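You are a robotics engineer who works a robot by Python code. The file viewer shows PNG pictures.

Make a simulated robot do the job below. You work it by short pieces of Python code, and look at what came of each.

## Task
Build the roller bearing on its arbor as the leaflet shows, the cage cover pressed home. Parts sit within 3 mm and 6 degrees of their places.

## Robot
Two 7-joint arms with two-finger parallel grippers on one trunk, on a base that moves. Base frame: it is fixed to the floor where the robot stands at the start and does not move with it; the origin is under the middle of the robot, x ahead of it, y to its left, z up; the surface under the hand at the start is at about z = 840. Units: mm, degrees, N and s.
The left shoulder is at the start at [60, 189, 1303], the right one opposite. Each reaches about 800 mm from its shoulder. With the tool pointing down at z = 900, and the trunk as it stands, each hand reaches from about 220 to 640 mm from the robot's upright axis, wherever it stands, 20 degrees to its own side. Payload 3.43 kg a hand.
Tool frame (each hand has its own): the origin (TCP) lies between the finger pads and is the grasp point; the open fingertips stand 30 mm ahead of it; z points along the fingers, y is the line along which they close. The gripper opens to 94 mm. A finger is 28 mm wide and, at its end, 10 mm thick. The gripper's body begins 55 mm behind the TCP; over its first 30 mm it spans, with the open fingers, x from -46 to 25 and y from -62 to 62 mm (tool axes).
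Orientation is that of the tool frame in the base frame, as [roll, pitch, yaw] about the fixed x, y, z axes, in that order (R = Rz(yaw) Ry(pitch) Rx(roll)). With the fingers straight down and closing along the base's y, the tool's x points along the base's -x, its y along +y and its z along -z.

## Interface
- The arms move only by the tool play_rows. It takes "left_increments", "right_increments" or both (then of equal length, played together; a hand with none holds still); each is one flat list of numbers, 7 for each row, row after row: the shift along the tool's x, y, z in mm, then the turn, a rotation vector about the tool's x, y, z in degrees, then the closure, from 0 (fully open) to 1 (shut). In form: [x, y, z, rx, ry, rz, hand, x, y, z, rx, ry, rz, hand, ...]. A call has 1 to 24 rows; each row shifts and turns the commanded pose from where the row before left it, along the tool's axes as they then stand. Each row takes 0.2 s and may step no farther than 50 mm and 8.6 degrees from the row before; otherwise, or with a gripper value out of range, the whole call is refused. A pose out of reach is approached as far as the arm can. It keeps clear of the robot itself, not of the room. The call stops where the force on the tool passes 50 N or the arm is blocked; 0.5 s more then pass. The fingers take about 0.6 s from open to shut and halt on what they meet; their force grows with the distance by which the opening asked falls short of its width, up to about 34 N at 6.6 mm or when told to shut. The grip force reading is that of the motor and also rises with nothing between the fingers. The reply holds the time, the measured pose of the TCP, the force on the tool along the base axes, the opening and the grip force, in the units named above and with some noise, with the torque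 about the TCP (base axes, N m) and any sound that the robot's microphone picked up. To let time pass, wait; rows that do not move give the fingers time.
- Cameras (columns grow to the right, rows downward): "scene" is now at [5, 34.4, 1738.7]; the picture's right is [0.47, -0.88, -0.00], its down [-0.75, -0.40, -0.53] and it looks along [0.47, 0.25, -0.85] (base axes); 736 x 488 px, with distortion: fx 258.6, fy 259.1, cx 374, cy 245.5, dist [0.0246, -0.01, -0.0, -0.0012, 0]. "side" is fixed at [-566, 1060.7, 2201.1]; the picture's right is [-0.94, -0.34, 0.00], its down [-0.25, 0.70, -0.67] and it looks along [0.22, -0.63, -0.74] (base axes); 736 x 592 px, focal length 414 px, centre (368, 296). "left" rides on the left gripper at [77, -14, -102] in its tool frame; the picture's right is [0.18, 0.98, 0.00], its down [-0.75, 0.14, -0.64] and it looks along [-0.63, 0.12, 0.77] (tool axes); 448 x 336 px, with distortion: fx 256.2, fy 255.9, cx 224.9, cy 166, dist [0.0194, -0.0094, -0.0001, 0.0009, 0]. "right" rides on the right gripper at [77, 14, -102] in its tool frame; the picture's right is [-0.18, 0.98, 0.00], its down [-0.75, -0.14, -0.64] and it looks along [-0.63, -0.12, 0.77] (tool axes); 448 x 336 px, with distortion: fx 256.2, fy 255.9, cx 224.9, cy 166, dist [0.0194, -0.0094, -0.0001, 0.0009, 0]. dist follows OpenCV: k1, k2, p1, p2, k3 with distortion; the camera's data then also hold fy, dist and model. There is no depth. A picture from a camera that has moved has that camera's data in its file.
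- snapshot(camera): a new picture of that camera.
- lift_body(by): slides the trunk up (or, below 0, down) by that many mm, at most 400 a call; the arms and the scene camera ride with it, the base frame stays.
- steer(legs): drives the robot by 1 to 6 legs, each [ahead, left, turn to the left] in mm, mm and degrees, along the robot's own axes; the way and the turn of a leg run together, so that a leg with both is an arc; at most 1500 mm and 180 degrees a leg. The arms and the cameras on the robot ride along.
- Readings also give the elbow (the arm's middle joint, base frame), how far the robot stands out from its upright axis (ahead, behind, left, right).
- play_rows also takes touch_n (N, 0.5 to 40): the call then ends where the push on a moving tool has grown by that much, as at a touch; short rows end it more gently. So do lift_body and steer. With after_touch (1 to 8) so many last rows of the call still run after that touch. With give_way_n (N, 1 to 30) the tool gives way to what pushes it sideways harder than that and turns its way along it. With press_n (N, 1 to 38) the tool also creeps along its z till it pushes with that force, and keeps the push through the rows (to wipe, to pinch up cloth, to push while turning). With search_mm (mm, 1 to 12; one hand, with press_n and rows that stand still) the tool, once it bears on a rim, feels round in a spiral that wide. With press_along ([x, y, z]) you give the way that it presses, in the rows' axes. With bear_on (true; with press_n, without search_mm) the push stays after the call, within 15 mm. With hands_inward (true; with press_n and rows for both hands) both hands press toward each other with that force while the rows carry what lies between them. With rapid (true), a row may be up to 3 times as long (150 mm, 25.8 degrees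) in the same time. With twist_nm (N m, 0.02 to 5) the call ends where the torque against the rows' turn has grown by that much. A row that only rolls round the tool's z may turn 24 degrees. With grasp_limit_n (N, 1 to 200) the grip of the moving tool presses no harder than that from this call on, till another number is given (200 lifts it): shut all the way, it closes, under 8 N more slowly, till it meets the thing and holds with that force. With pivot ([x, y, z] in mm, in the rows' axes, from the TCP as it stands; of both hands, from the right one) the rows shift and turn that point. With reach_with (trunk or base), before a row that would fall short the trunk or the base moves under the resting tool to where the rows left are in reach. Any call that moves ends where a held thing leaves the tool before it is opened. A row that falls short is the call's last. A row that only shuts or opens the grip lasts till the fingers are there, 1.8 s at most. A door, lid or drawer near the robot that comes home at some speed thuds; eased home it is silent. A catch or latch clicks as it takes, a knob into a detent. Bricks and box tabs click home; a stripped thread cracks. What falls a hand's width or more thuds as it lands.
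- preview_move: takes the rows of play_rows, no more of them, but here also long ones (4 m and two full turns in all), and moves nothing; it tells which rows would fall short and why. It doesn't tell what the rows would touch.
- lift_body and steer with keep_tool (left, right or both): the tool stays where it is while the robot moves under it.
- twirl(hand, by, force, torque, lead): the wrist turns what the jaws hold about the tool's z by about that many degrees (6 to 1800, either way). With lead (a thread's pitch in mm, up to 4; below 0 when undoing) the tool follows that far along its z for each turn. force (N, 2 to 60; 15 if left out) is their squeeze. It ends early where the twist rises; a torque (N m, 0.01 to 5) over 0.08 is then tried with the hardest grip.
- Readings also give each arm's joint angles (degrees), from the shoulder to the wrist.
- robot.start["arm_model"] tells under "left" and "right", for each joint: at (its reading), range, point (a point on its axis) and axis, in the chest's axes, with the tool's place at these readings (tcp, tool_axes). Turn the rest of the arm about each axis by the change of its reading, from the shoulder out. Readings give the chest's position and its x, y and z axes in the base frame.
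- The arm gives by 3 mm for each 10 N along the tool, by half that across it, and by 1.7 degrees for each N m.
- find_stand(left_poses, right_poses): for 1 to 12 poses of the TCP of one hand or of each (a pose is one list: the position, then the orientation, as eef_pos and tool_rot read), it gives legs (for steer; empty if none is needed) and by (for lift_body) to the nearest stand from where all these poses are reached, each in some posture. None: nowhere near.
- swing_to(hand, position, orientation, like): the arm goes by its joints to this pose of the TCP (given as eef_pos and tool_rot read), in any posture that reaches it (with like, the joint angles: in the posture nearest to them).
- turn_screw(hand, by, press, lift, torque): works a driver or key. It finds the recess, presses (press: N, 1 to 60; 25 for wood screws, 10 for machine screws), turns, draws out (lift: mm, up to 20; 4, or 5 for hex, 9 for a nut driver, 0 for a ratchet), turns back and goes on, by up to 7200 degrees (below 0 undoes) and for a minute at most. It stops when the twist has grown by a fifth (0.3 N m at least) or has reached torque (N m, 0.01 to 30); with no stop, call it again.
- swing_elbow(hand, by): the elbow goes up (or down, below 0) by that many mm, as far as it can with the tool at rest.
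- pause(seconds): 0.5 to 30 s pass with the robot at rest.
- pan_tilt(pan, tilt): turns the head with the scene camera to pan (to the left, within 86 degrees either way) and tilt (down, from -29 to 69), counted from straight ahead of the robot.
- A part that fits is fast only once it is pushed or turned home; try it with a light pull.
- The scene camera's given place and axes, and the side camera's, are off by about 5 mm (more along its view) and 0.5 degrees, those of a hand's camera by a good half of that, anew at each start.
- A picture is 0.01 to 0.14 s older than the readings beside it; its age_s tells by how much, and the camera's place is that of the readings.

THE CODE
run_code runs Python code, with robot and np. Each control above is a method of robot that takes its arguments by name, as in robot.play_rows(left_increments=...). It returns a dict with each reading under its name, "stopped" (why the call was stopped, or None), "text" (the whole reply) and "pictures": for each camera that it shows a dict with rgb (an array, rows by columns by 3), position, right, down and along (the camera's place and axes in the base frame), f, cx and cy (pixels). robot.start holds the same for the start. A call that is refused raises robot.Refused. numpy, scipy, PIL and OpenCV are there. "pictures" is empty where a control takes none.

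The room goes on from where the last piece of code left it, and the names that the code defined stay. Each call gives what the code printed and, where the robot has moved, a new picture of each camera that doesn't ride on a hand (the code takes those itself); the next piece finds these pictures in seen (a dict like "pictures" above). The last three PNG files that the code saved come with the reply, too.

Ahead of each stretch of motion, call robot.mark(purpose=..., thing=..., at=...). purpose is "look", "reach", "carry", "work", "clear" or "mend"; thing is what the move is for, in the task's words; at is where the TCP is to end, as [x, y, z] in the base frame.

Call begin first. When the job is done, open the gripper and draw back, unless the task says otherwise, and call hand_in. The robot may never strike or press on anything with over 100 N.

Request:
begin()

```text
The code runs in /workdir/runs/start0.
clock: 0.0
left_eef_pos: [402.8, 199.8, 1168.0]
left_tool_rot: [180.0, -0.1, -180.0]
left_wrist_force: [-0.7, 0.3, 0.3]
left_ft_torque: [0.04, -0.02, -0.04]
left_width: 93.9
left_finger_force: 0.2
left_joint angles: [1.8, 16.6, 13.9, 114.0, 0.0, 35.5, -1.8]
left_elbow: [215.8, 195.5, 1572.9]
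right_eef_pos: [344.4, -58.8, 1109.8]
right_tool_rot: [179.9, -0.1, -180.0]
right_wrist_force: [-0.2, -1.0, 0.3]
right_ft_torque: [0.0, 0.03, -0.03]
right_width: 94.0
right_finger_force: 0.1
right_joint angles: [-24.5, 18.6, 21.0, 118.5, 0.0, 21.8, 24.5]
right_elbow: [224.1, -117.7, 1553.5]
trunk travel left (down, up): [-875.0, 115.0]
robot x, y, heading: [-0.6, 1.0, -0.2]
stands out: [449.0, 230.0, 262.0, 275.0]
chest position: [0.9, 1.3, 1302.5]
chest axes: [[1.0, 0.0, -0.0013], [0.0, 1.0, -0.0004], [0.0013, 0.0004, 1.0]]
head pan, tilt: [28.2, 57.7]
at 0 s; pictures: scene, side
```

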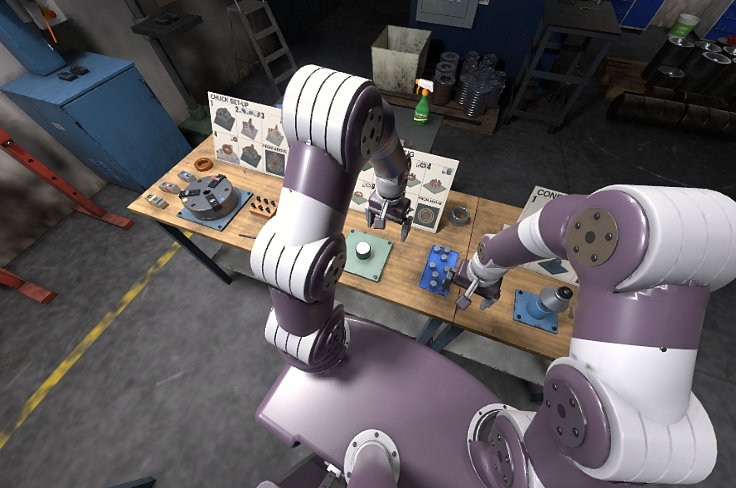

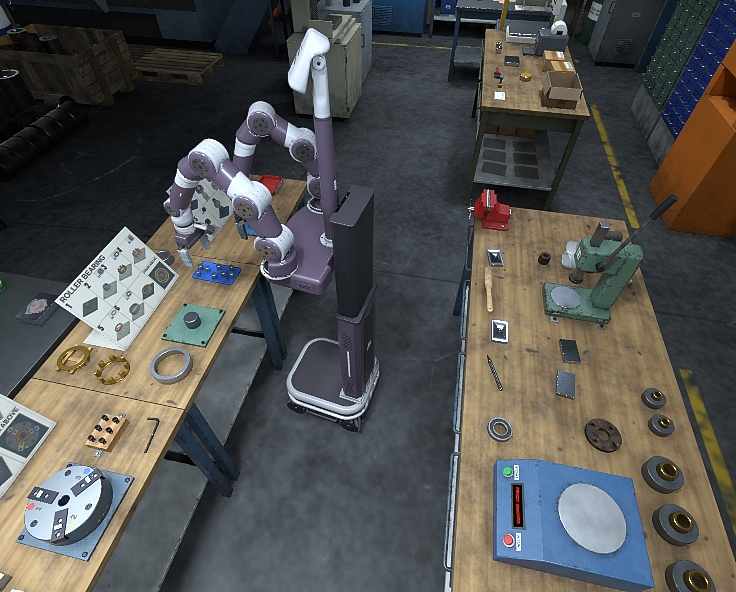

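```python
from PIL import Image
import cv2
print(robot.start.keys())
print({k:(v if k!='rgb' else v.shape) for k,v in robot.start['pictures']['scene'].items()})
def save(p,name,crop=None,s=2):
    im=Image.fromarray(p['rgb'] if isinstance(p,dict) else p)
    if crop: im=im.crop(crop)
    im=im.resize((int(im.width*s),int(im.height*s)),Image.BICUBIC); im.save(name)
L=robot.snapshot(camera='left'); R=robot.snapshot(camera='right')
print(L['text'])
print({k:(v if k!='rgb' else v.shape) for k,v in L['pictures']['left'].items()})
save(L['pictures']['left'],'l.png',s=2.5); save(R['pictures']['right'],'r.png',s=2.5)
save(robot.start['pictures']['side'],'s.png',(30,200,270,410),5)
print(robot.start['arm_model'])
```

```text
dict_keys(['stopped', 'text', 'clock', 'left_eef_pos', 'left_tool_rot', 'left_wrist_force', 'left_ft_torque', 'left_width', 'left_finger_force', 'left_joint angles', 'left_elbow', 'right_eef_pos', 'right_tool_rot', 'right_wrist_force', 'right_ft_torque', 'right_width', 'right_finger_force', 'right_joint angles', 'right_elbow', 'trunk travel left (down, up)', 'robot x, y, heading', 'stands out', 'chest position', 'chest axes', 'head pan, tilt', 'pictures', 'arm_model'])
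{'position': array([   5. ,   34.4, 1738.7]), 'right': array([ 4.732e-01, -8.810e-01, -3.000e-04]), 'down': array([-0.7452, -0.4001, -0.5334]), 'along': array([ 0.4698,  0.2526, -0.8459]), 'f': 258.6, 'cx': 374.0, 'cy': 245.5, 'fy': 259.1, 'dist': array([ 0.0246, -0.01  , -0.    , -0.0012,  0.    ]), 'model': 'radial', 'age_s': 0.053, 'rgb': (488, 736, 3)}
taken
{'position': array([ 325.3,  183.7, 1269.4]), 'right': array([-1.839e-01,  9.829e-01, -3.000e-04]), 'down': array([0.7535, 0.1412, 0.6421]), 'along': array([ 0.6312,  0.1178, -0.7665]), 'f': 256.2, 'cx': 224.9, 'cy': 166.0, 'fy': 255.9, 'dist': array([ 0.0194, -0.0094, -0.0001,  0.0009,  0.    ]), 'model': 'radial', 'age_s': 0.049, 'rgb': (336, 448, 3)}
{'left': {'at': [1.8, 16.58, 13.88, 114.0, 0.0, 35.51, -1.8], 'range': [[-129.0, 129.0], [-18.0, 155.0], [-26.0, 95.0], [2.0, 147.0], [-164.0, 164.0], [-115.0, 55.0], [-172.0, 172.0]], 'point': [[58.4, 188.3, -99.4], [58.2, 188.3, 0.6], [103.3, 189.6, 152.8], [213.5, 193.0, 272.2], [292.0, 195.5, 222.0], [399.1, 198.9, 72.5], [399.2, 199.0, 2.5]], 'axis': [[-0.0013, -0.0004, 1.0], [-0.0313, 0.9995, 0.0004], [-0.0313, 0.9995, 0.0004], [-0.0313, 0.9995, 0.0004], [-0.582, -0.0186, 0.813], [-0.0314, 0.9995, 0.0004], [-0.0017, -0.0004, 1.0]], 'slides': [False, False, False, False, False, False, False], 'tcp': [399.4, 199.0, -132.5], 'tool_axes': [[-1.0, 0.0001, -0.0017], [0.0001, 1.0, 0.0004], [0.0017, 0.0004, -1.0]]}, 'right': {'at': [-24.47, 18.64, 20.98, 118.54, -0.03, 21.82, 24.49], 'range': [[-129.0, 129.0], [-18.0, 155.0], [-26.0, 95.0], [2.0, 147.0], [-164.0, 164.0], [-115.0, 55.0], [-172.0, 172.0]], 'point': [[58.4, -189.4, -99.6], [58.2, -189.4, 0.4], [104.2, -168.4, 150.9], [220.5, -115.5, 251.3], [279.2, -88.8, 183.9], [341.7, -60.4, 13.3], [341.9, -60.3, -56.7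]], 'axis': [[0.0013, 0.0004, -1.0], [-0.4143, 0.9102, -0.0002], [-0.4143, 0.9102, -0.0002], [-0.4143, 0.9102, -0.0002], [0.3398, 0.1545, -0.9277], [-0.4147, 0.91, -0.0004], [0.0017, 0.0004, -1.0]], 'slides': [False, False, False, False, False, False, False], 'tcp': [342.1, -60.3, -191.7], 'tool_axes': [[-1.0, -0.0002, -0.0017], [-0.0002, 1.0, 0.0004], [0.0017, 0.0004, -1.0]]}}
at 0 s; pictures: l.png, r.png, s.png
```

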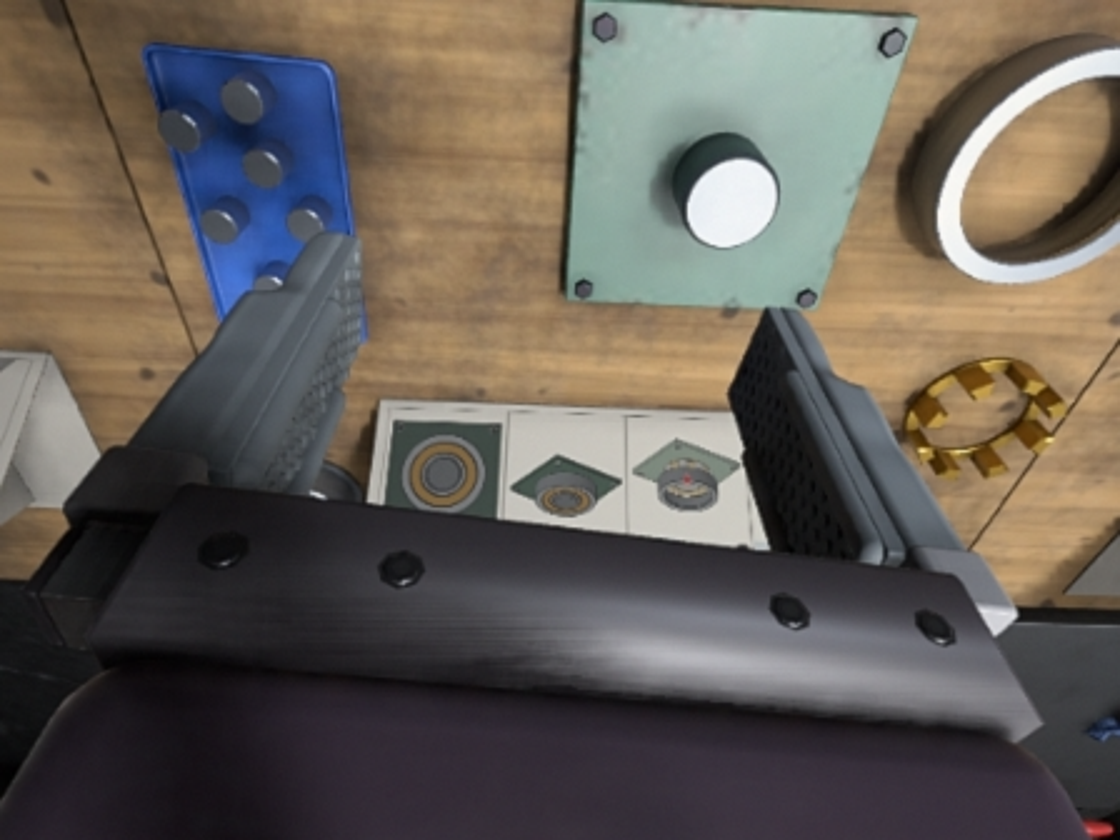

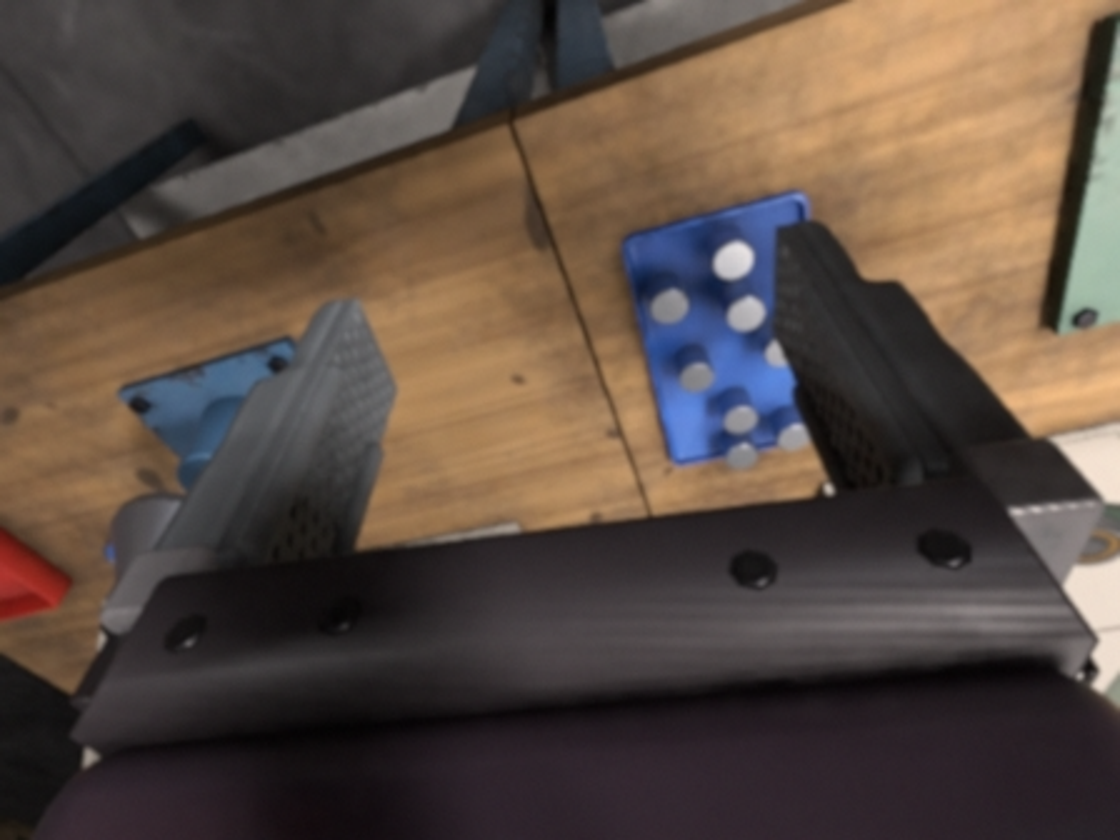

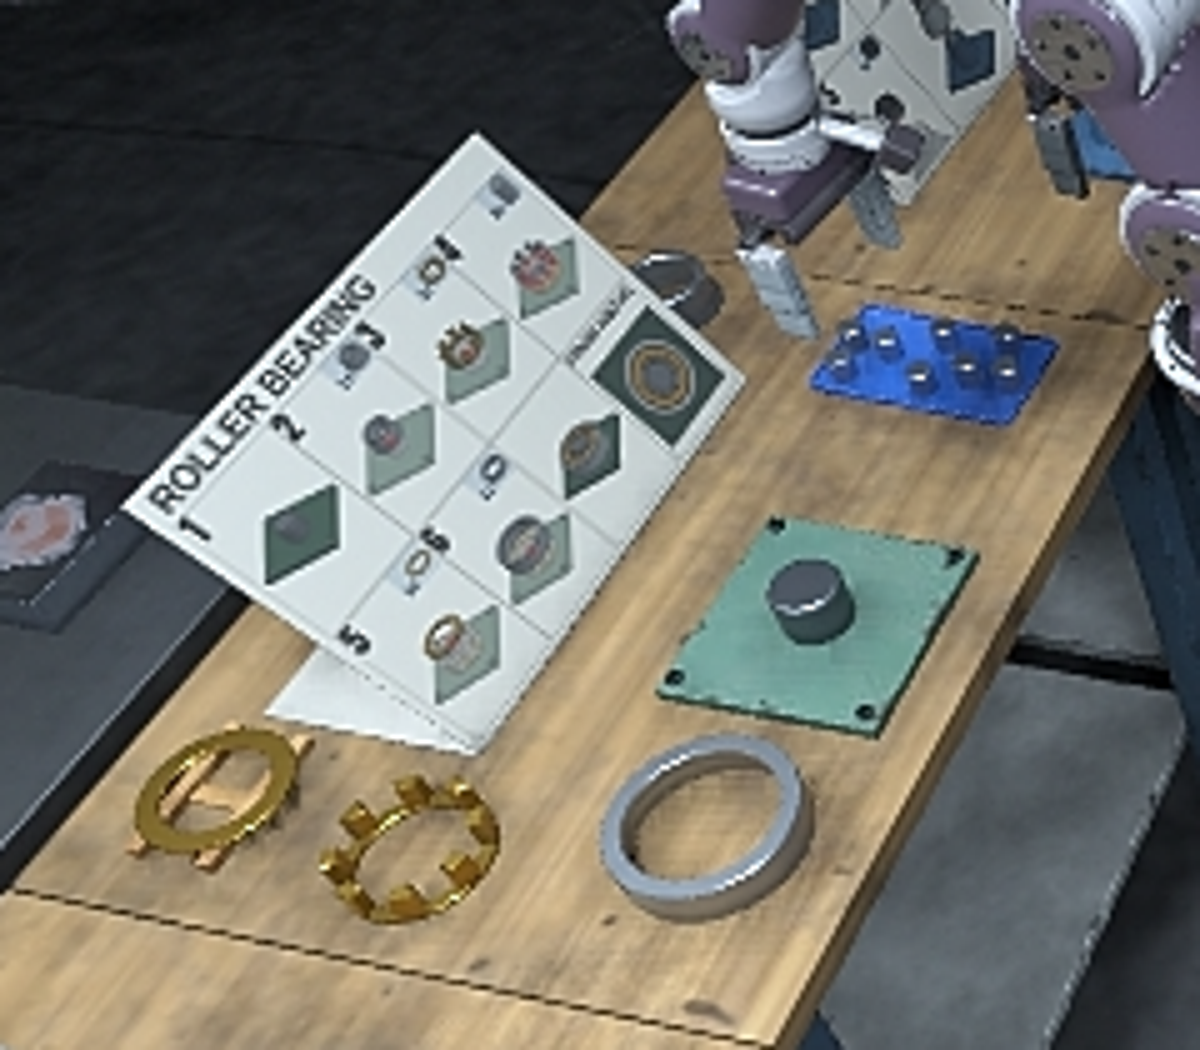

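```python
from scipy.spatial.transform import Rotation as Rot
def snap(cam,n=1):
    ps=[robot.snapshot(camera=cam)['pictures'][cam] for _ in range(n)]
    p=dict(ps[-1]); p['rgb']=np.mean([q['rgb'].astype(float) for q in ps],0).round().astype(np.uint8)
    return p
def KD(p):
    K=np.array([[p['f'],0,p['cx']],[0,p.get('fy',p['f']),p['cy']],[0,0,1.]]); return K,np.array(p.get('dist',np.zeros(5)),float)
def RC(p):
    M=np.array([p['right'],p['down'],p['along']],float); u,_,vt=np.linalg.svd(M); return u@vt
def proj(p,X):
    X=np.asarray(X,float); sh=X.shape[:-1]; c=(X.reshape(-1,3)-p['position'])@RC(p).T
    K,D=KD(p); x=c[:,0]/c[:,2]; y=c[:,1]/c[:,2]; r2=x*x+y*y
    r2c=np.minimum(r2,3.5)
    k=1+D[0]*r2c+D[1]*r2c**2+D[4]*r2c**3
    xd=x*k+2*D[2]*x*y+D[3]*(r2+2*x*x); yd=y*k+D[2]*(r2+2*y*y)+2*D[3]*x*y
    return np.stack([K[0,0]*xd+K[0,2],K[1,1]*yd+K[1,2]],-1).reshape(sh+(2,))
def ray(p,uv):
    K,D=KD(p); n=cv2.undistortPoints(np.array(uv,float).reshape(-1,1,2),K,D).reshape(-1,2)
    d=np.c_[n,np.ones(len(n))]@RC(p); return d/np.linalg.norm(d,axis=1)[:,None]
def onz(p,uv,z):
    d=ray(p,uv); t=(z-p['position'][2])/d[:,2]; r=p['position']+d*t[:,None]; return r[0] if np.ndim(uv)==1 else r
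def tri(obs):
    A=np.zeros((3,3)); b=np.zeros(3)
    for p,uv in obs:
        d=ray(p,uv)[0]; M=np.eye(3)-np.outer(d,d); A+=M; b+=M@p['position']
    X=np.linalg.solve(A,b); return X,[np.round(proj(p,X)-uv,1) for p,uv in obs]
def ortho(p,x0,x1,y0,y1,z,s=2,grid=None):
    # up = +x, left = +y
    xs=np.arange(x1,x0,-1/s); ys=np.arange(y1,y0,-1/s)
    X,Y=np.meshgrid(xs,ys,indexing='ij'); uv=proj(p,np.stack([X,Y,np.full_like(X,z)],-1)).astype(np.float32)
    im=cv2.remap(p['rgb'],uv[...,0],uv[...,1],cv2.INTER_CUBIC)
    if grid:
        for x in np.arange(np.ceil(x0/grid)*grid,x1,grid):
            r=int(round((x1-x)*s)); cv2.line(im,(0,r),(12,r),(255,0,0),1); cv2.putText(im,str(int(x)),(14,r+4),0,0.4,(255,255,0),1)
        for y in np.arange(np.ceil(y0/grid)*grid,y1,grid):
            c=int(round((y1-y)*s)); cv2.line(im,(c,0),(c,12),(255,0,0),1); cv2.putText(im,str(int(y)),(c-12,24),0,0.4,(255,255,0),1)
    return im
S0=snap('side',8); C0=snap('scene',8); L0=snap('left',8); R0=snap('right',8)
src=np.float32([[122,510],[475,133],[745,378],[478,752]])/5+np.float32([30,200])-0.4
H=cv2.getPerspectiveTransform(src,np.float32([[0,0],[1400,0],[1400,900],[0,900]]))
save(cv2.warpPerspective(S0['rgb'],H,(1400,900),flags=cv2.INTER_CUBIC),'a.png',s=1)
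save(ortho(S0,250,800,-100,750,840,1.6,50),'b.png',s=1)
save(C0,'c.png',(320,130,500,310),6)
```

```text
at 0 s; pictures: a.png, b.png, c.png
```

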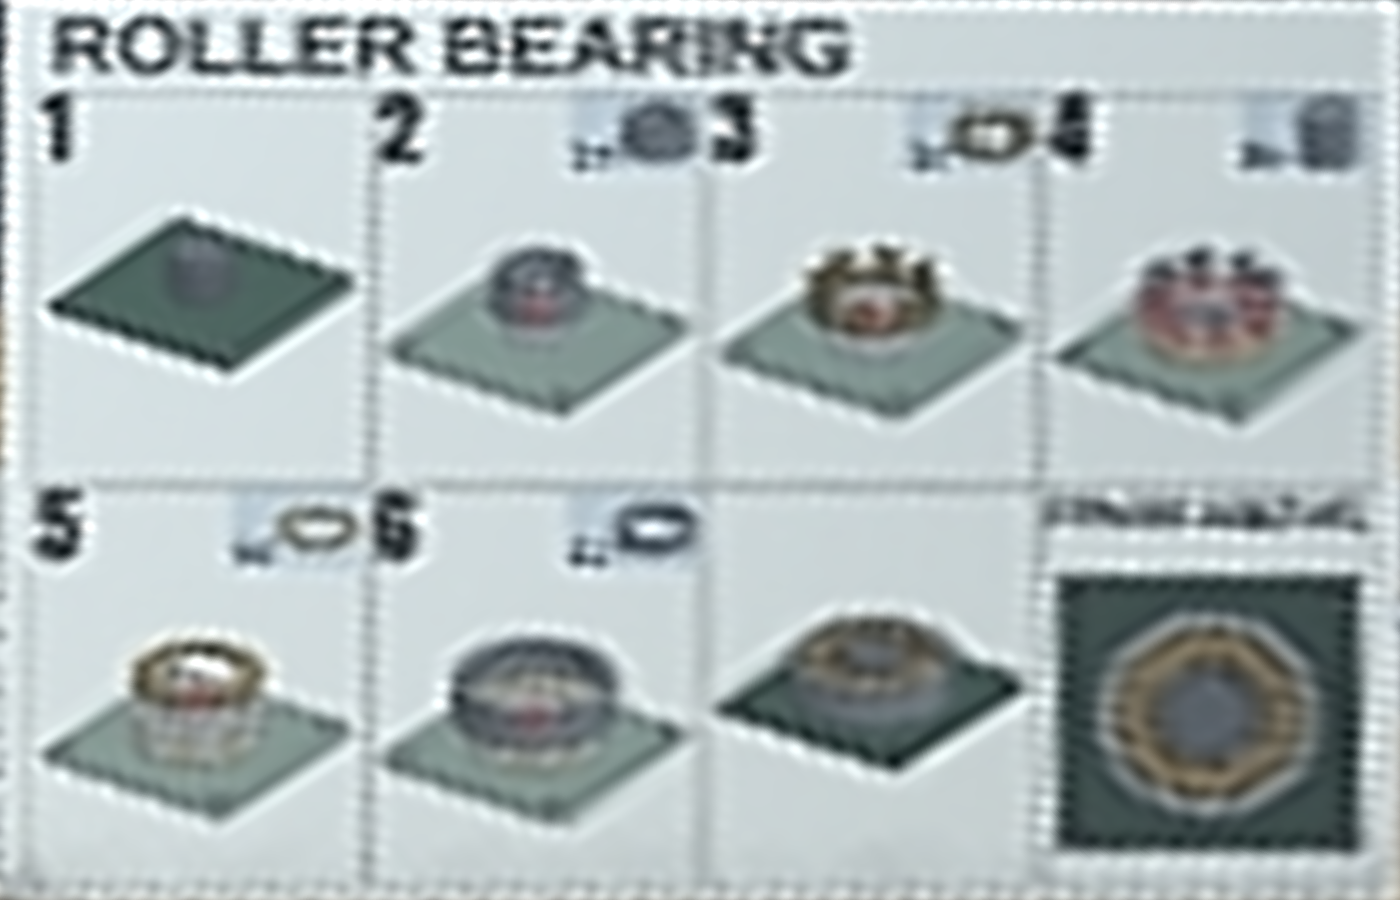

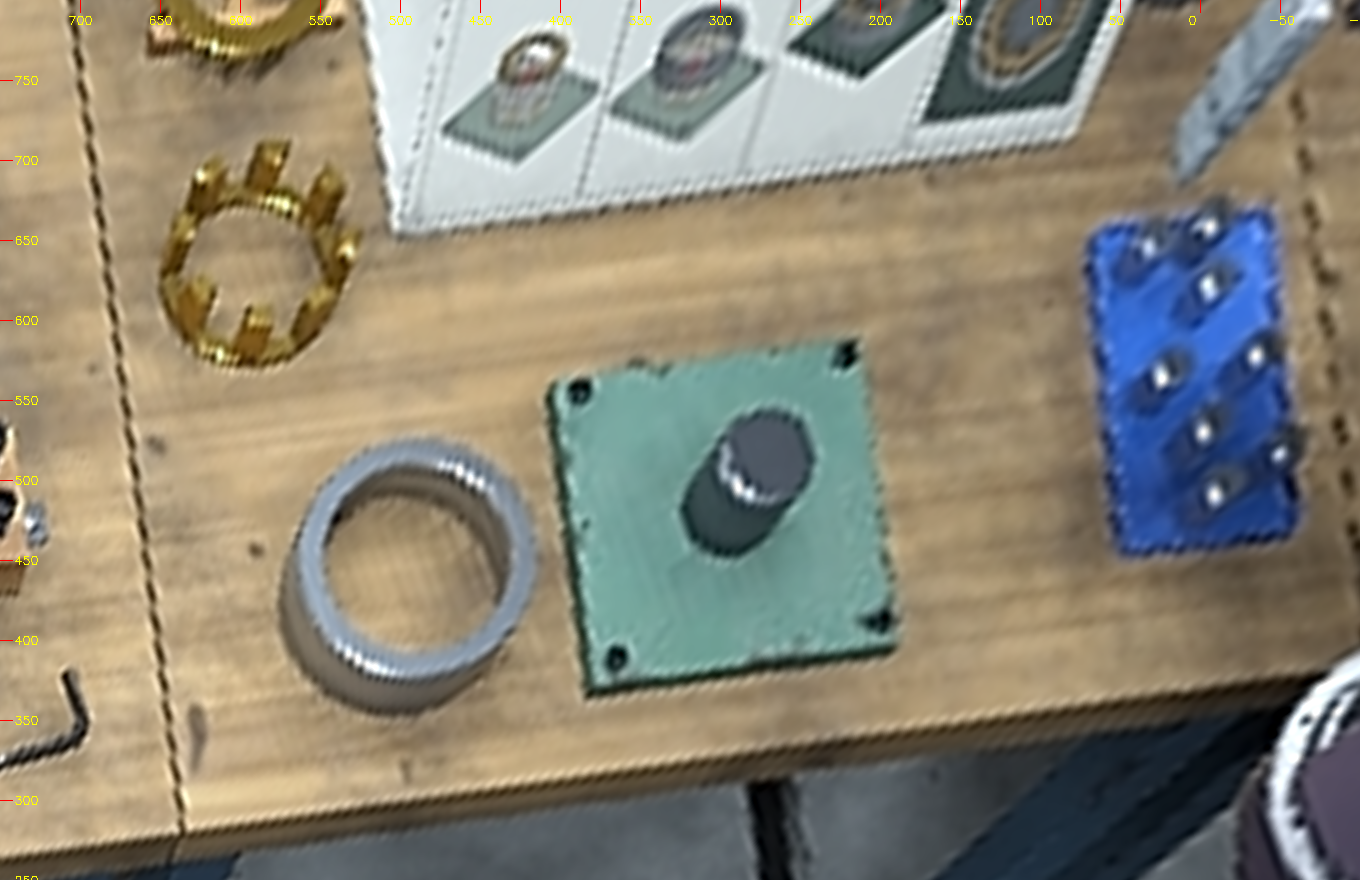

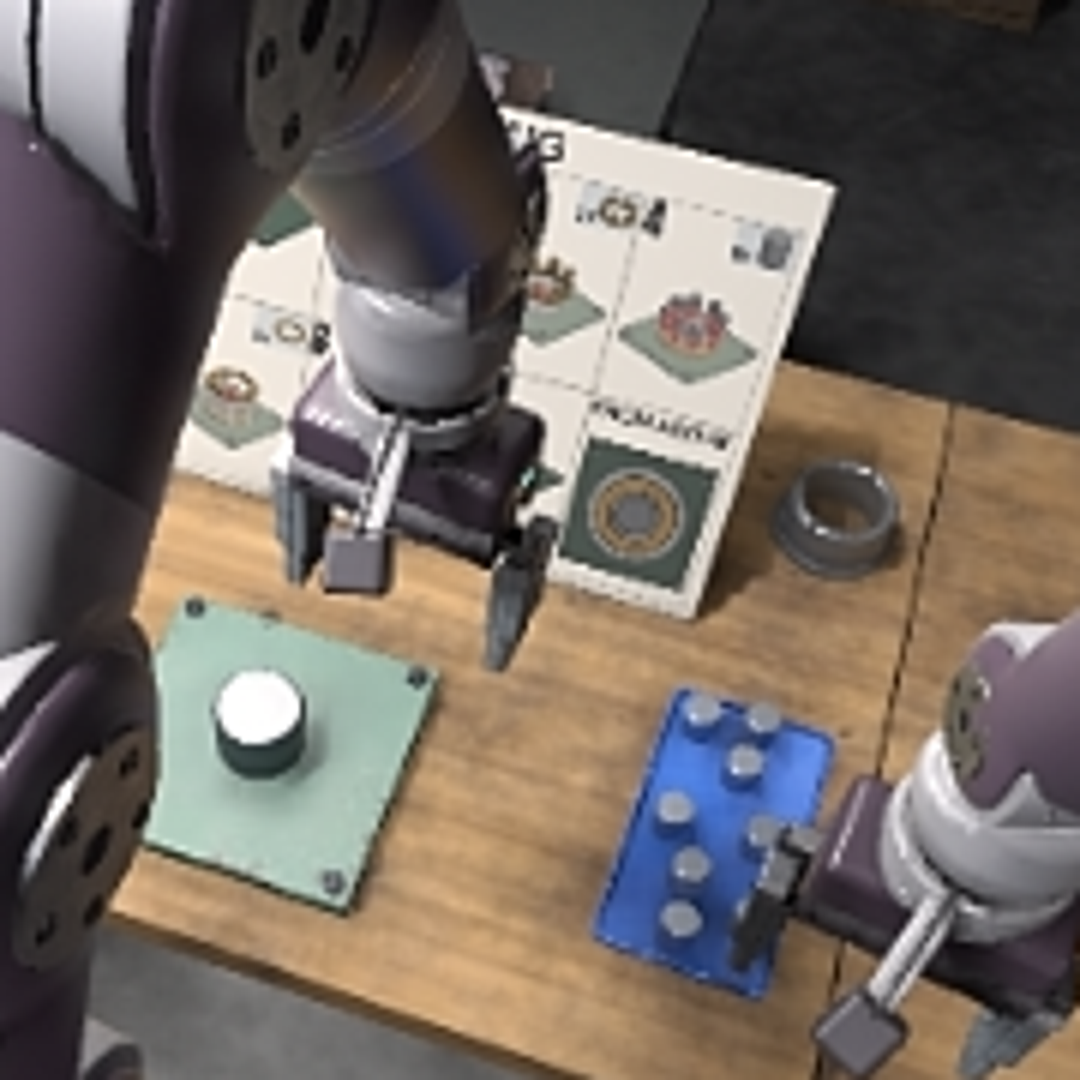

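```python
save(S0,'a.png',(130,230,400,530),4)
save(S0,'b.png',(45,335,145,395),12)
save(L0,'c.png',(215,0,448,210),5)
```

```text
at 0 s; pictures: a.png, b.png, c.png
```

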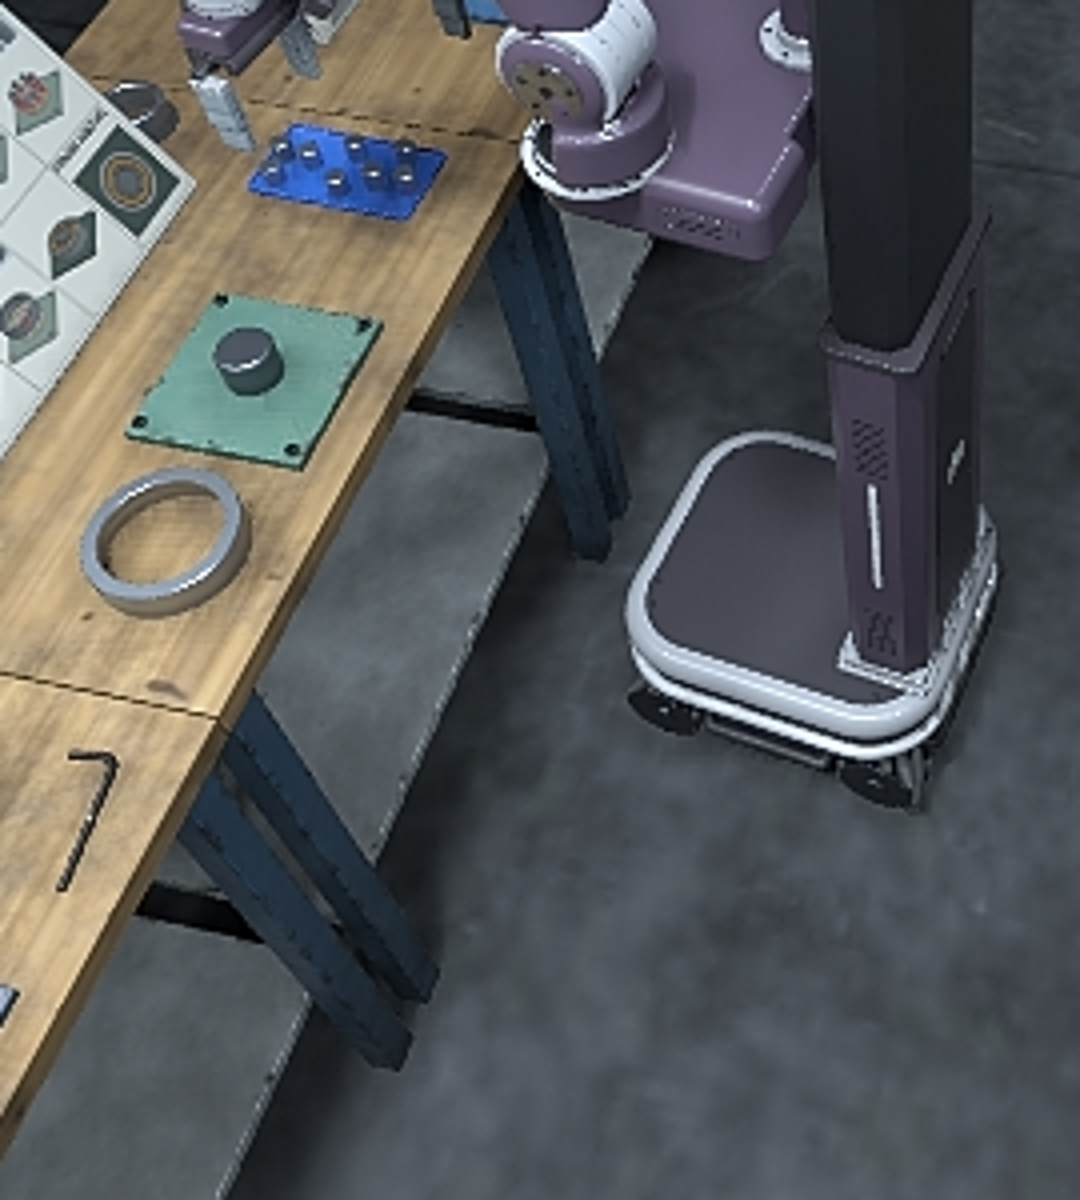

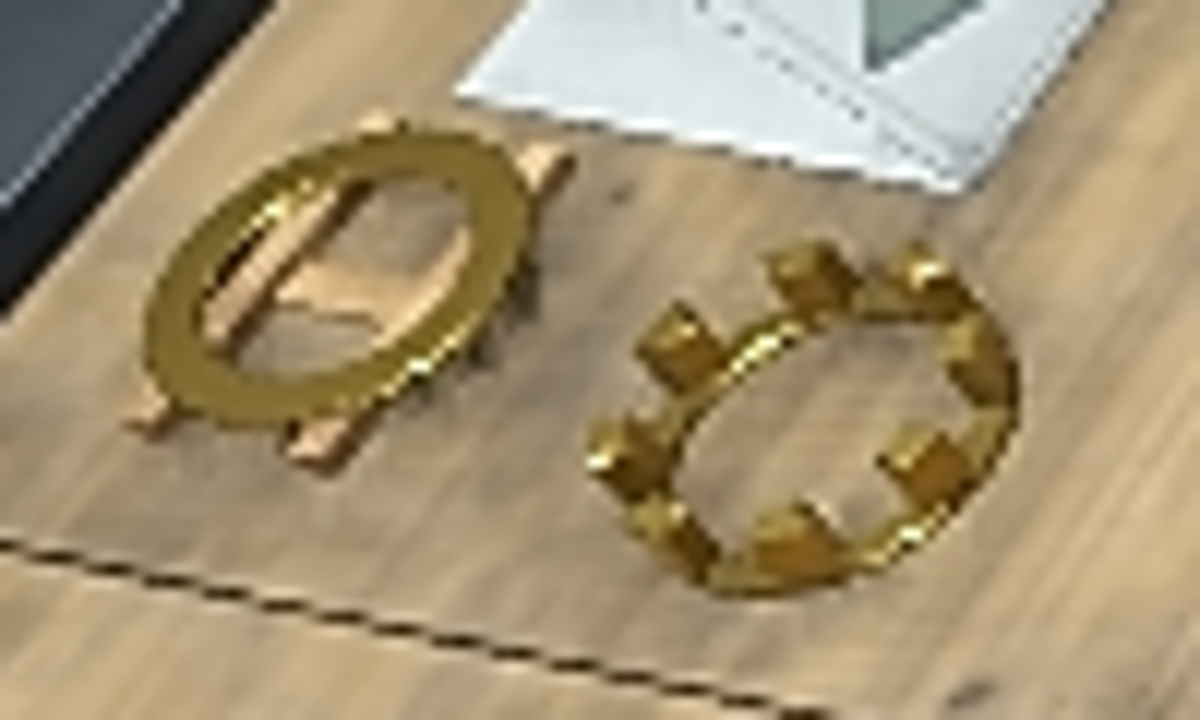

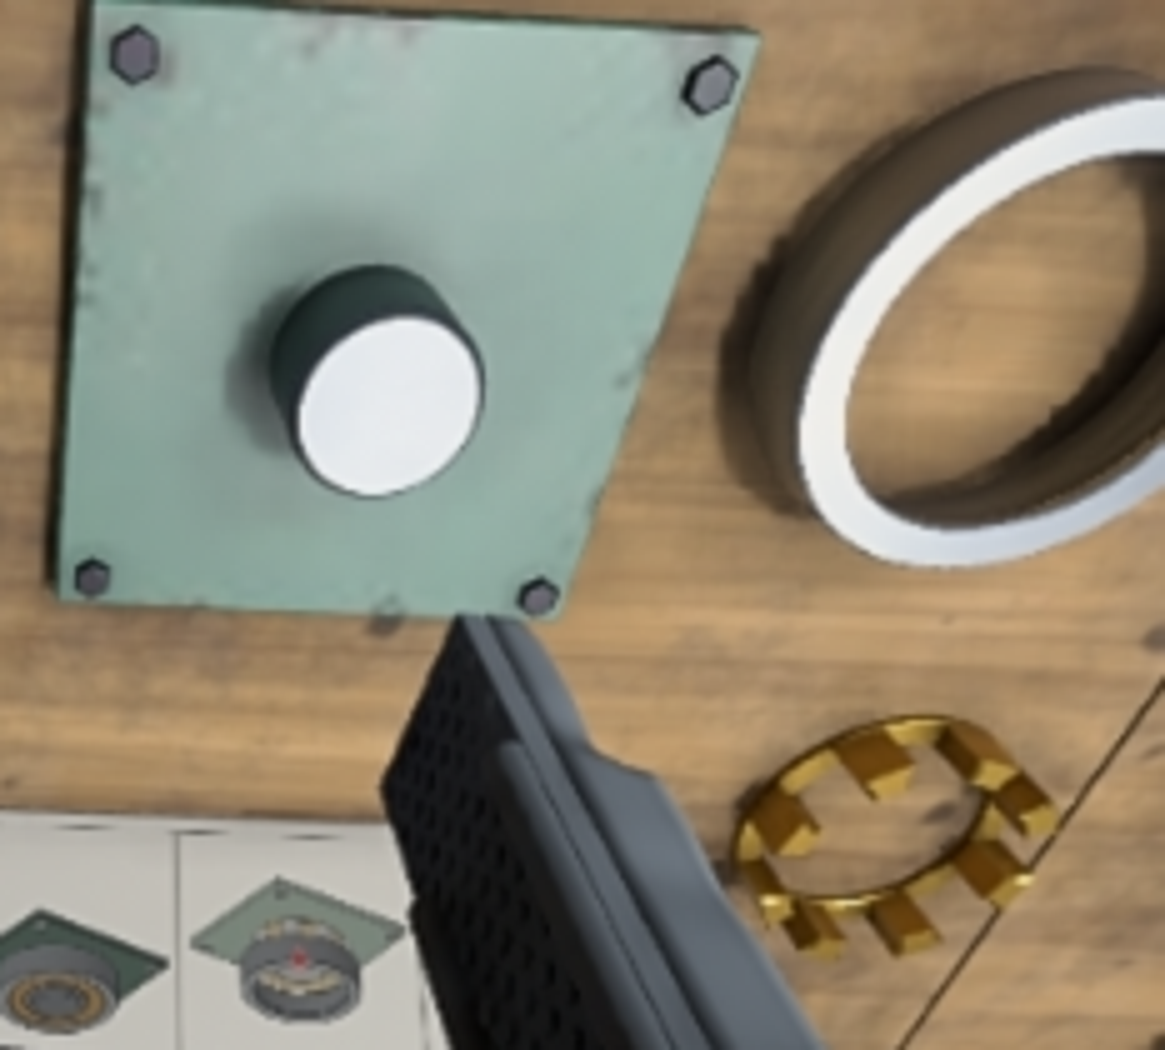

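```python
def px(u,v,o,s): return np.array([(u+.5)/s-.5+o[0],(v+.5)/s-.5+o[1]])
l=lambda u,v:(L0,px(u,v,(215,0),5)); s_=lambda u,v:(S0,px(u,v,(130,230),4)); c=lambda u,v:(C0,px(u,v,(320,130),6)); r=lambda u,v:(R0,px(u,v,(0,0),2.5))
for n,o in dict(nr=[l(135,53),s_(364,326),c(334,881),r(1086,317)],nl=[l(712,83),s_(292,450)],fr=[l(92,577),s_(221,299),c(417,677)],fl=[l(538,596),s_(140,422),c(195,607)],arb=[l(391,405),s_(245,347),c(261,706)]).items():
    print(n,*tri(o))
l2=lambda u,v:(L0,px(u,v,(0,0),2.5))
for o in [[l2(243,98),r(733,259),c(681,918),s_(405,172)],[l2(263,167),r(745,313),c(690,865),s_(373,171)],[l2(180,130),r(668,305),s_(405,148)],[l2(221,224),r(695,374),c(765,833),s_(355,145)]]:
    print(*tri(o))
print('legs',onz(S0,s_(595,560)[1],0),onz(S0,s_(425,1000)[1],0),onz(S0,s_(400,1068)[1],0))
print('edge',onz(S0,s_(220,717)[1],840),onz(S0,s_(520,143)[1],840))
for z in (150,200,250): print('shelf',z,onz(S0,s_(550,470)[1],z),onz(S0,s_(378,860)[1],z),'base',onz(S0,s_(628,600)[1],z),onz(S0,s_(720,445)[1],z),onz(S0,s_(740,705)[1],z))
```

```text
nr [402.79293092 210.60615547 896.2020179 ] [array([-7.3, 20.9]), array([-3.2, -6.5]), array([ 7.9, -8.3]), array([ 30.9, -79.6])]
nl [364.83835902 377.13688987 866.09659359] [array([0.6, 3.7]), array([1.3, 0. ])]
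fr [534.77331996 243.34821211 877.17839971] [array([3.7, 1.2]), array([2.5, 0.7]), array([ 1.7, -1.7])]
fl [518.72334229 403.18426101 867.95338904] [array([4.5, 1.5]), array([2.4, 1.2]), array([ 2.2, -1.2])]
arb [446.61857119 310.75328071 911.53037244] [array([4.3, 0.8]), array([2. , 0.8]), array([ 1.8, -1.3])]
[448.29626865  25.09428413 885.2661723 ] [array([-2.1, -1.5]), array([4.9, 2.9]), array([ 1.8, -1.1]), array([1.9, 1.5])]
[486.43030976  32.08018225 881.4663633 ] [array([-0.5, -1.1]), array([4.4, 2.4]), array([ 2.1, -1.1]), array([1.9, 1.4])]
[477.37425239 -15.76482112 878.50415445] [array([-1.9,  0.3]), array([2.2, 4.5]), array([1.5, 1.1])]
[5.30697547e+02 1.13630906e-01 8.77676033e+02] [array([-0.7, -0.6]), array([3.6, 3. ]), array([ 1.7, -1.1]), array([2.1, 1.5])]
legs [414.82523623 -43.8256636    0.        ] [311.40966074 611.84302862   0.        ] [297.00739415 693.15616663   0.        ]
edge [277.86144595 634.01869142 840.        ] [ 394.95638923 -104.37575506  840.        ]
shelf 150 [485.53405583 -85.73721196 150.        ] [398.45974331 514.76956668 150.        ] base [273.23518022  74.25244271 150.        ] [ 264.83500912 -213.24875447  150.        ] [ 57.34444887 168.00270262 150.        ]
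shelf 200 [459.90063825 -57.79032463 200.        ] [374.94895048 528.0778021  200.        ] base [252.77700704  98.29923607 200.        ] [ 244.58160829 -182.19349743  200.        ] [ 42.14907934 189.76413057 200.        ]
shelf 250 [434.26722067 -29.8434373  250.        ] [351.43815766 541.38603752 250.        ] base [232.31883386 122.34602943 250.        ] [ 224.32820745 -151.13824038  250.        ] [ 26.95370981 211.52555852 250.        ]
at 0 s; pictures: none, as the robot has not moved
```

```python
save(L0,'a.png',(0,0,224,210),5)
save(R0,'b.png',(190,20,448,210),5)
save(S0,'c.png',(150,220,270,350),9)
```

```text
at 0 s; pictures: a.png, b.png, c.png
```

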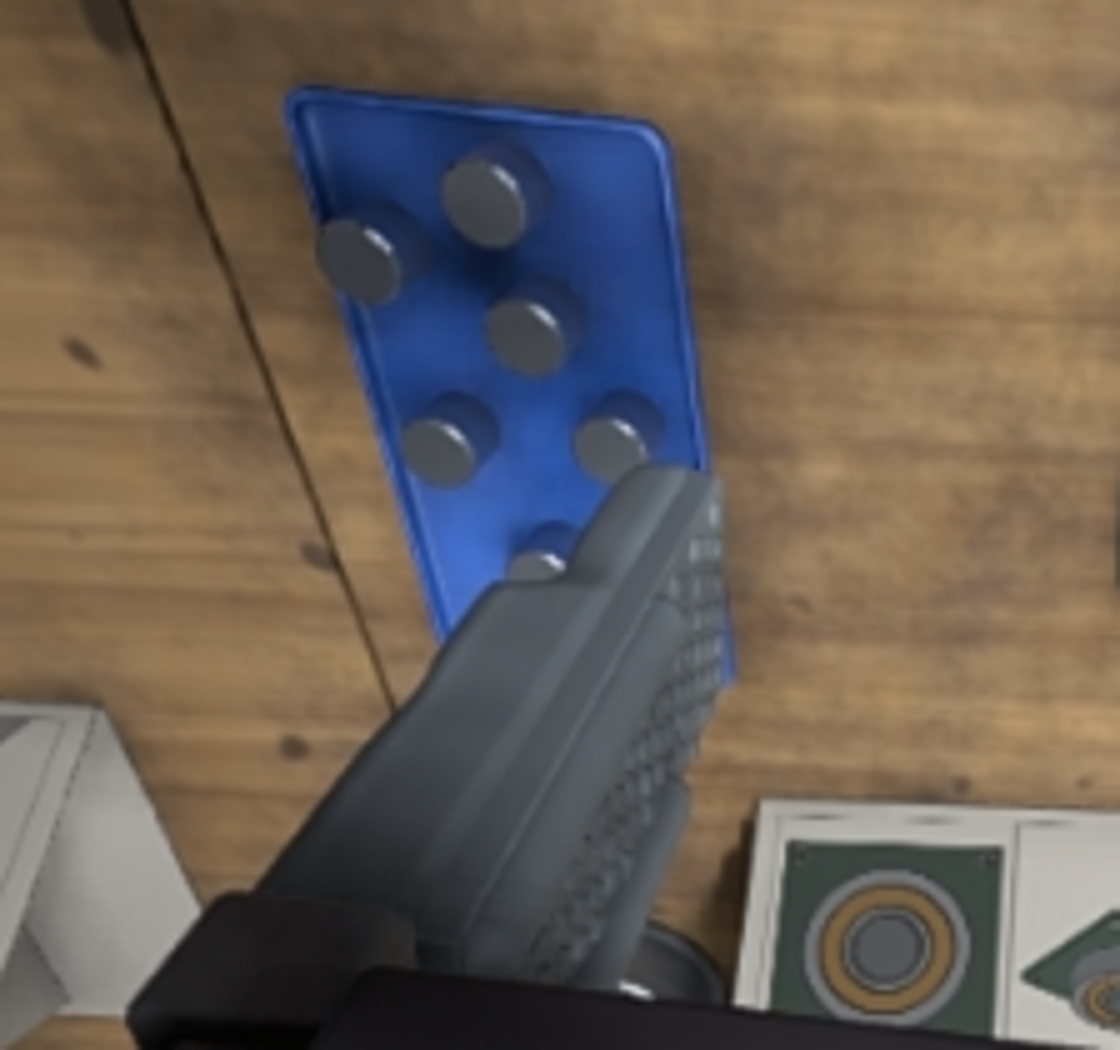

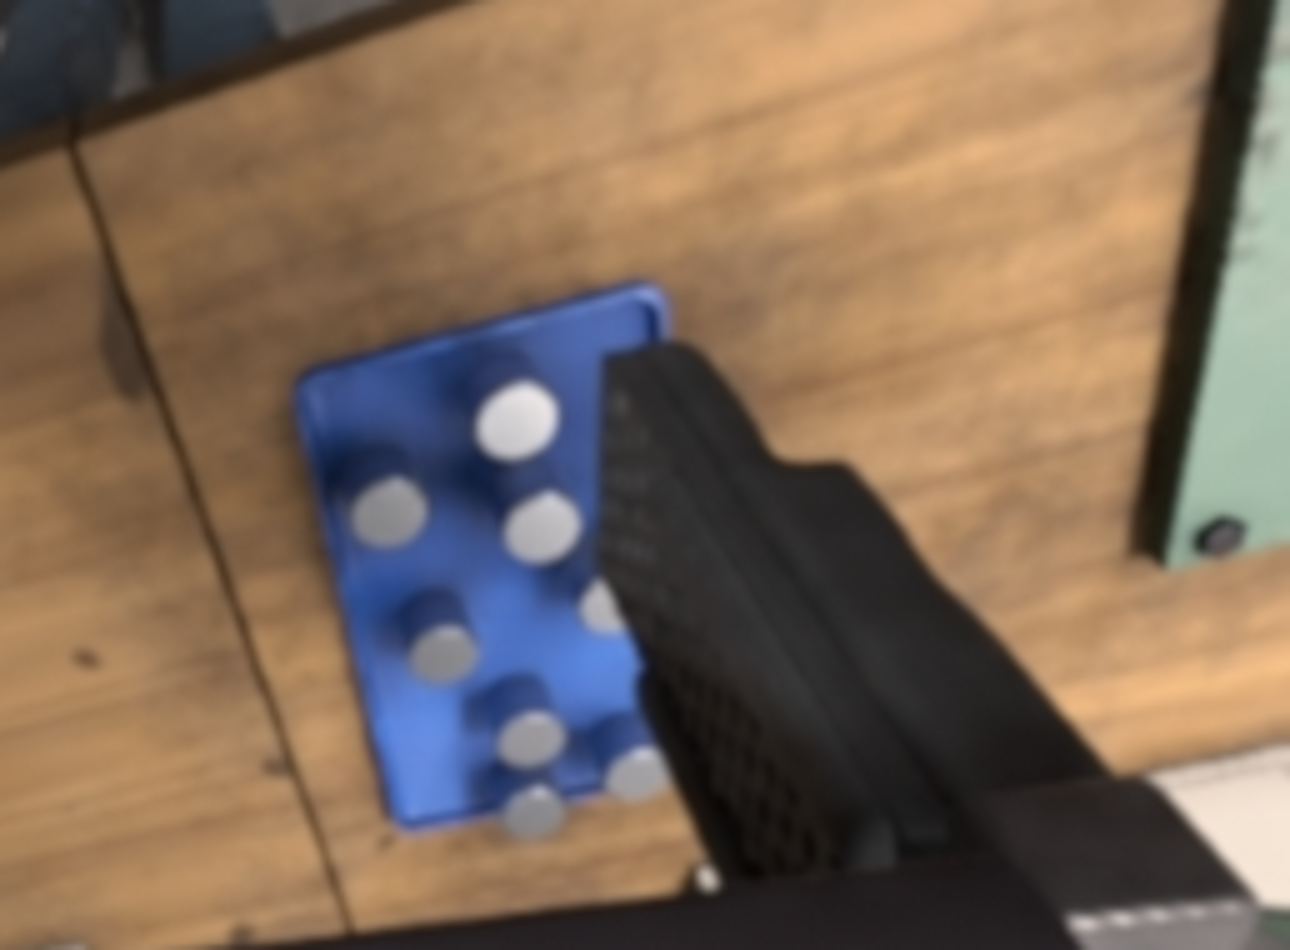

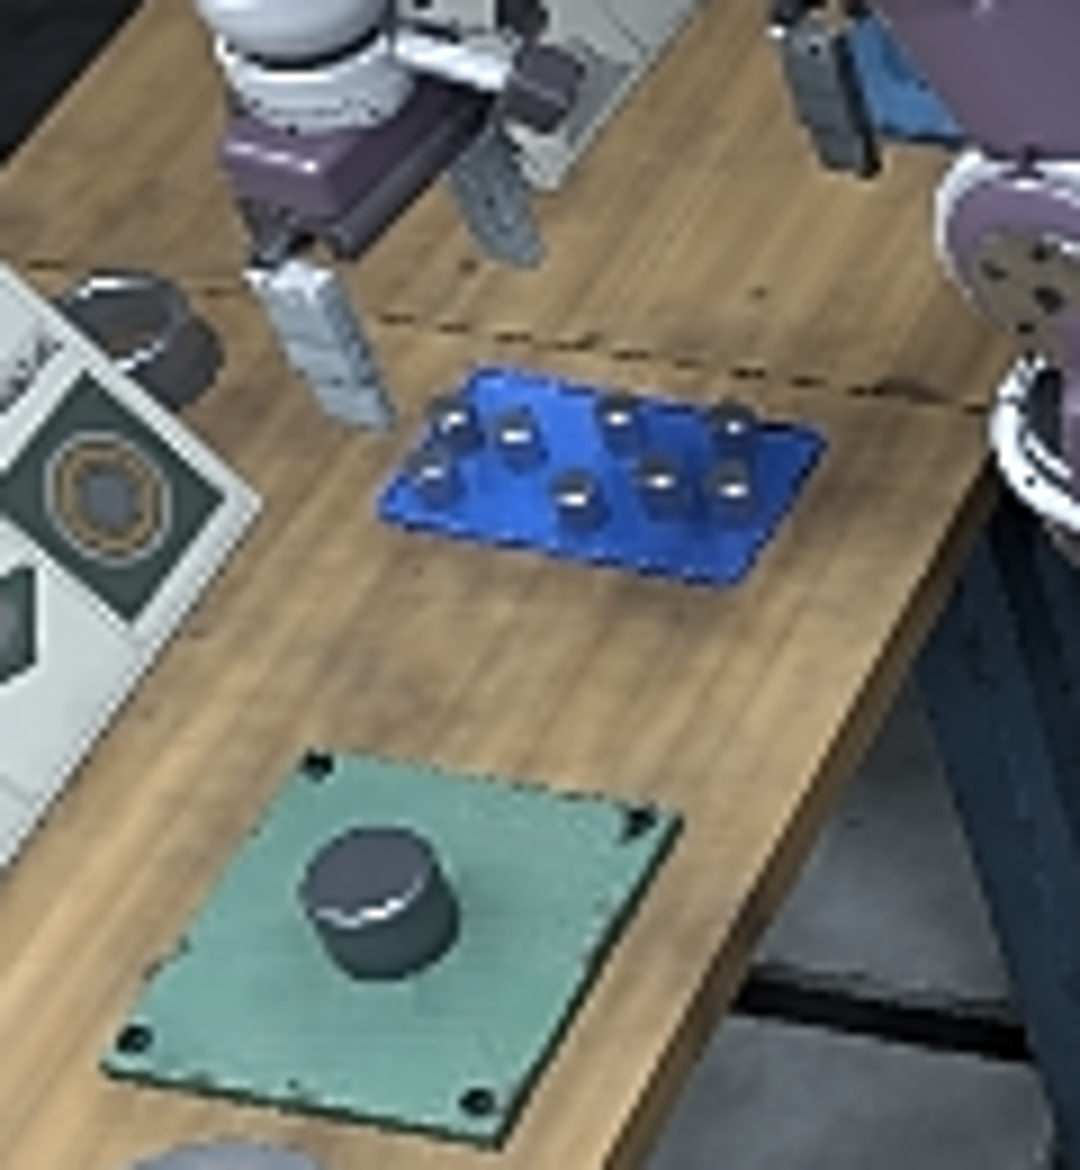

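```python
from scipy.optimize import least_squares
for p,n in ((S0,'side'),(C0,'scene'),(L0,'left'),(R0,'right')): p['cam']=n
CAL={k:np.zeros(6) for k in ('side','scene','left','right')}
def cor(p,cal=None):
    c_=(cal if cal is not None else CAL)[p['cam']]
    M=RC(p); q=dict(p); q['position']=p['position']+c_[:3]@M
    M2=Rot.from_rotvec(np.radians(c_[3:])).as_matrix().T@M
    q['right'],q['down'],q['along']=M2; return q
la=lambda u,v:(L0,px(u,v,(0,0),5)); ra=lambda u,v:(R0,px(u,v,(190,20),5)); sa=lambda u,v:(S0,px(u,v,(150,220),9))
OBS=dict(
 nr=[l(135,53),sa(637,822),c(334,881)], nl=[l(712,83),sa(478,1102)], fr=[l(92,577),sa(317,765),c(417,677),ra(1220,535)], fl=[l(538,596),sa(134,1038),c(195,607)],
 arb=[l(391,405),sa(369,874),c(261,706)],
 r0=[la(484,200),ra(517,421),c(681,918),sa(731,476)], r1=[la(526,335),ra(542,527),c(690,865),sa(658,469)], r2=[la(359,262),ra(388,512),sa(732,416)],
 r3=[la(439,450),ra(442,653),c(765,833),sa(616,407)], r4=[la(611,447),c(674,807),sa(572,486)], r5=[ra(530,739),c(745,762),sa(513,424)],
 r6=[ra(636,773),c(701,712),sa(430,463)], r7=[ra(533,811),c(763,717),sa(452,409)],
 k1=[la(82,353),ra(86,658),sa(760,292)], k2=[la(317,554),ra(275,767),sa(585,342)], k3=[la(293,746),ra(243,936),sa(467,265)],
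 ir=[c(846,503),sa(128,316)], lf=[la(762,800),c(695,617),sa(262,505)])
def BA(OBS,extra=None,verbose=True):
    names=list(OBS); cams=list(CAL)
    X0=np.array([tri([(cor(p),uv) for p,uv in OBS[n]])[0] for n in names])
    sg={'side':[4,4,6,.4,.4,.4],'scene':[4,4,6,.4,.4,.4],'left':[2,2,3,.25,.25,.25],'right':[2,2,3,.25,.25,.25]}
    def f(x):
        cal={k:x[6*i:6*i+6] for i,k in enumerate(cams)}; X=dict(zip(names,x[24:].reshape(-1,3))); r_=[]; cache={}
        for n in names:
            for p,uv in OBS[n]:
                if id(p) not in cache: cache[id(p)]=cor(p,cal)
                r_+=list((proj(cache[id(p)],X[n])-uv)/0.35)
        for k in cams: r_+=list(cal[k]/sg[k])
        if extra: r_+=list(extra(X))
        return np.array(r_)
    x0=np.r_[np.concatenate([CAL[k] for k in cams]),X0.ravel()]
    o=least_squares(f,x0,loss='soft_l1',f_scale=2)
    cal={k:o.x[6*i:6*i+6] for i,k in enumerate(cams)}; X=dict(zip(names,o.x[24:].reshape(-1,3)))
    if verbose:
        for k in cams: print(k,cal[k].round(2))
        for n in names: print(n,X[n].round(1),[round(float(np.linalg.norm(proj(cor(p,cal),X[n])-uv)),1) for p,uv in OBS[n]])
    return cal,X
def ex(X):
    r_=[]
    for g in (['nr','nl','fr','fl'],['r%d'%i for i in range(8)],['k1','k2','k3']):
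        z=np.array([X[n][2] for n in g]); r_+=list((z-z.mean())/0.2)
    return r_
cal,X=BA(OBS,ex); CAL.update(cal)
```

```text
side [ 0.7   1.67  1.61 -0.42  0.28 -0.  ]
scene [ 2.13 -0.9   0.32 -0.06  0.45 -0.03]
left [ 1.2  -0.54 -1.95  0.03  0.11  0.12]
right [-0.54  0.84  1.52 -0.07 -0.06 -0.08]
nr [382.1 220.4 853.6] [0.1, 0.3, 0.2]
nl [359.9 382.6 853.6] [0.0, 0.1]
fr [544.2 242.  853.6] [0.2, 0.1, 0.2, 0.2]
fl [522.8 404.4 853.6] [0.0, 0.2, 0.1]
arb [451.  312.5 893.5] [0.1, 0.1, 0.5]
r0 [455.1  20.5 865.6] [0.1, 0.3, 0.2, 0.4]
r1 [492.7  27.9 865.6] [0.1, 0.2, 0.2, 0.3]
r2 [479.3 -18.3 865.6] [0.3, 0.2, 0.4]
r3 [536.4  -4.7 865.6] [0.3, 0.2, 0.4, 0.1]
r4 [525.1  51.2 865.6] [0.1, 0.2, 0.2]
r5 [579.5  23.3 865.6] [0.1, 0.3, 0.0]
r6 [602.7  60.8 865.6] [0.2, 0.5, 0.1]
r7 [615.6  24.2 865.6] [0.1, 0.2, 0.1]
k1 [ 538.1 -129.2  836.3] [0.3, 0.3, 0.3]
k2 [602.7 -68.4 836.3] [0.1, 0.1, 0.7]
k3 [698.  -96.7 836.3] [0.3, 0.4, 0.2]
ir [802.4  32.4 879.6] [0.3, 0.3]
lf [691.1  94.2 836.8] [0.1, 0.3, 0.1]
at 0 s; pictures: none, as the robot has not moved
```

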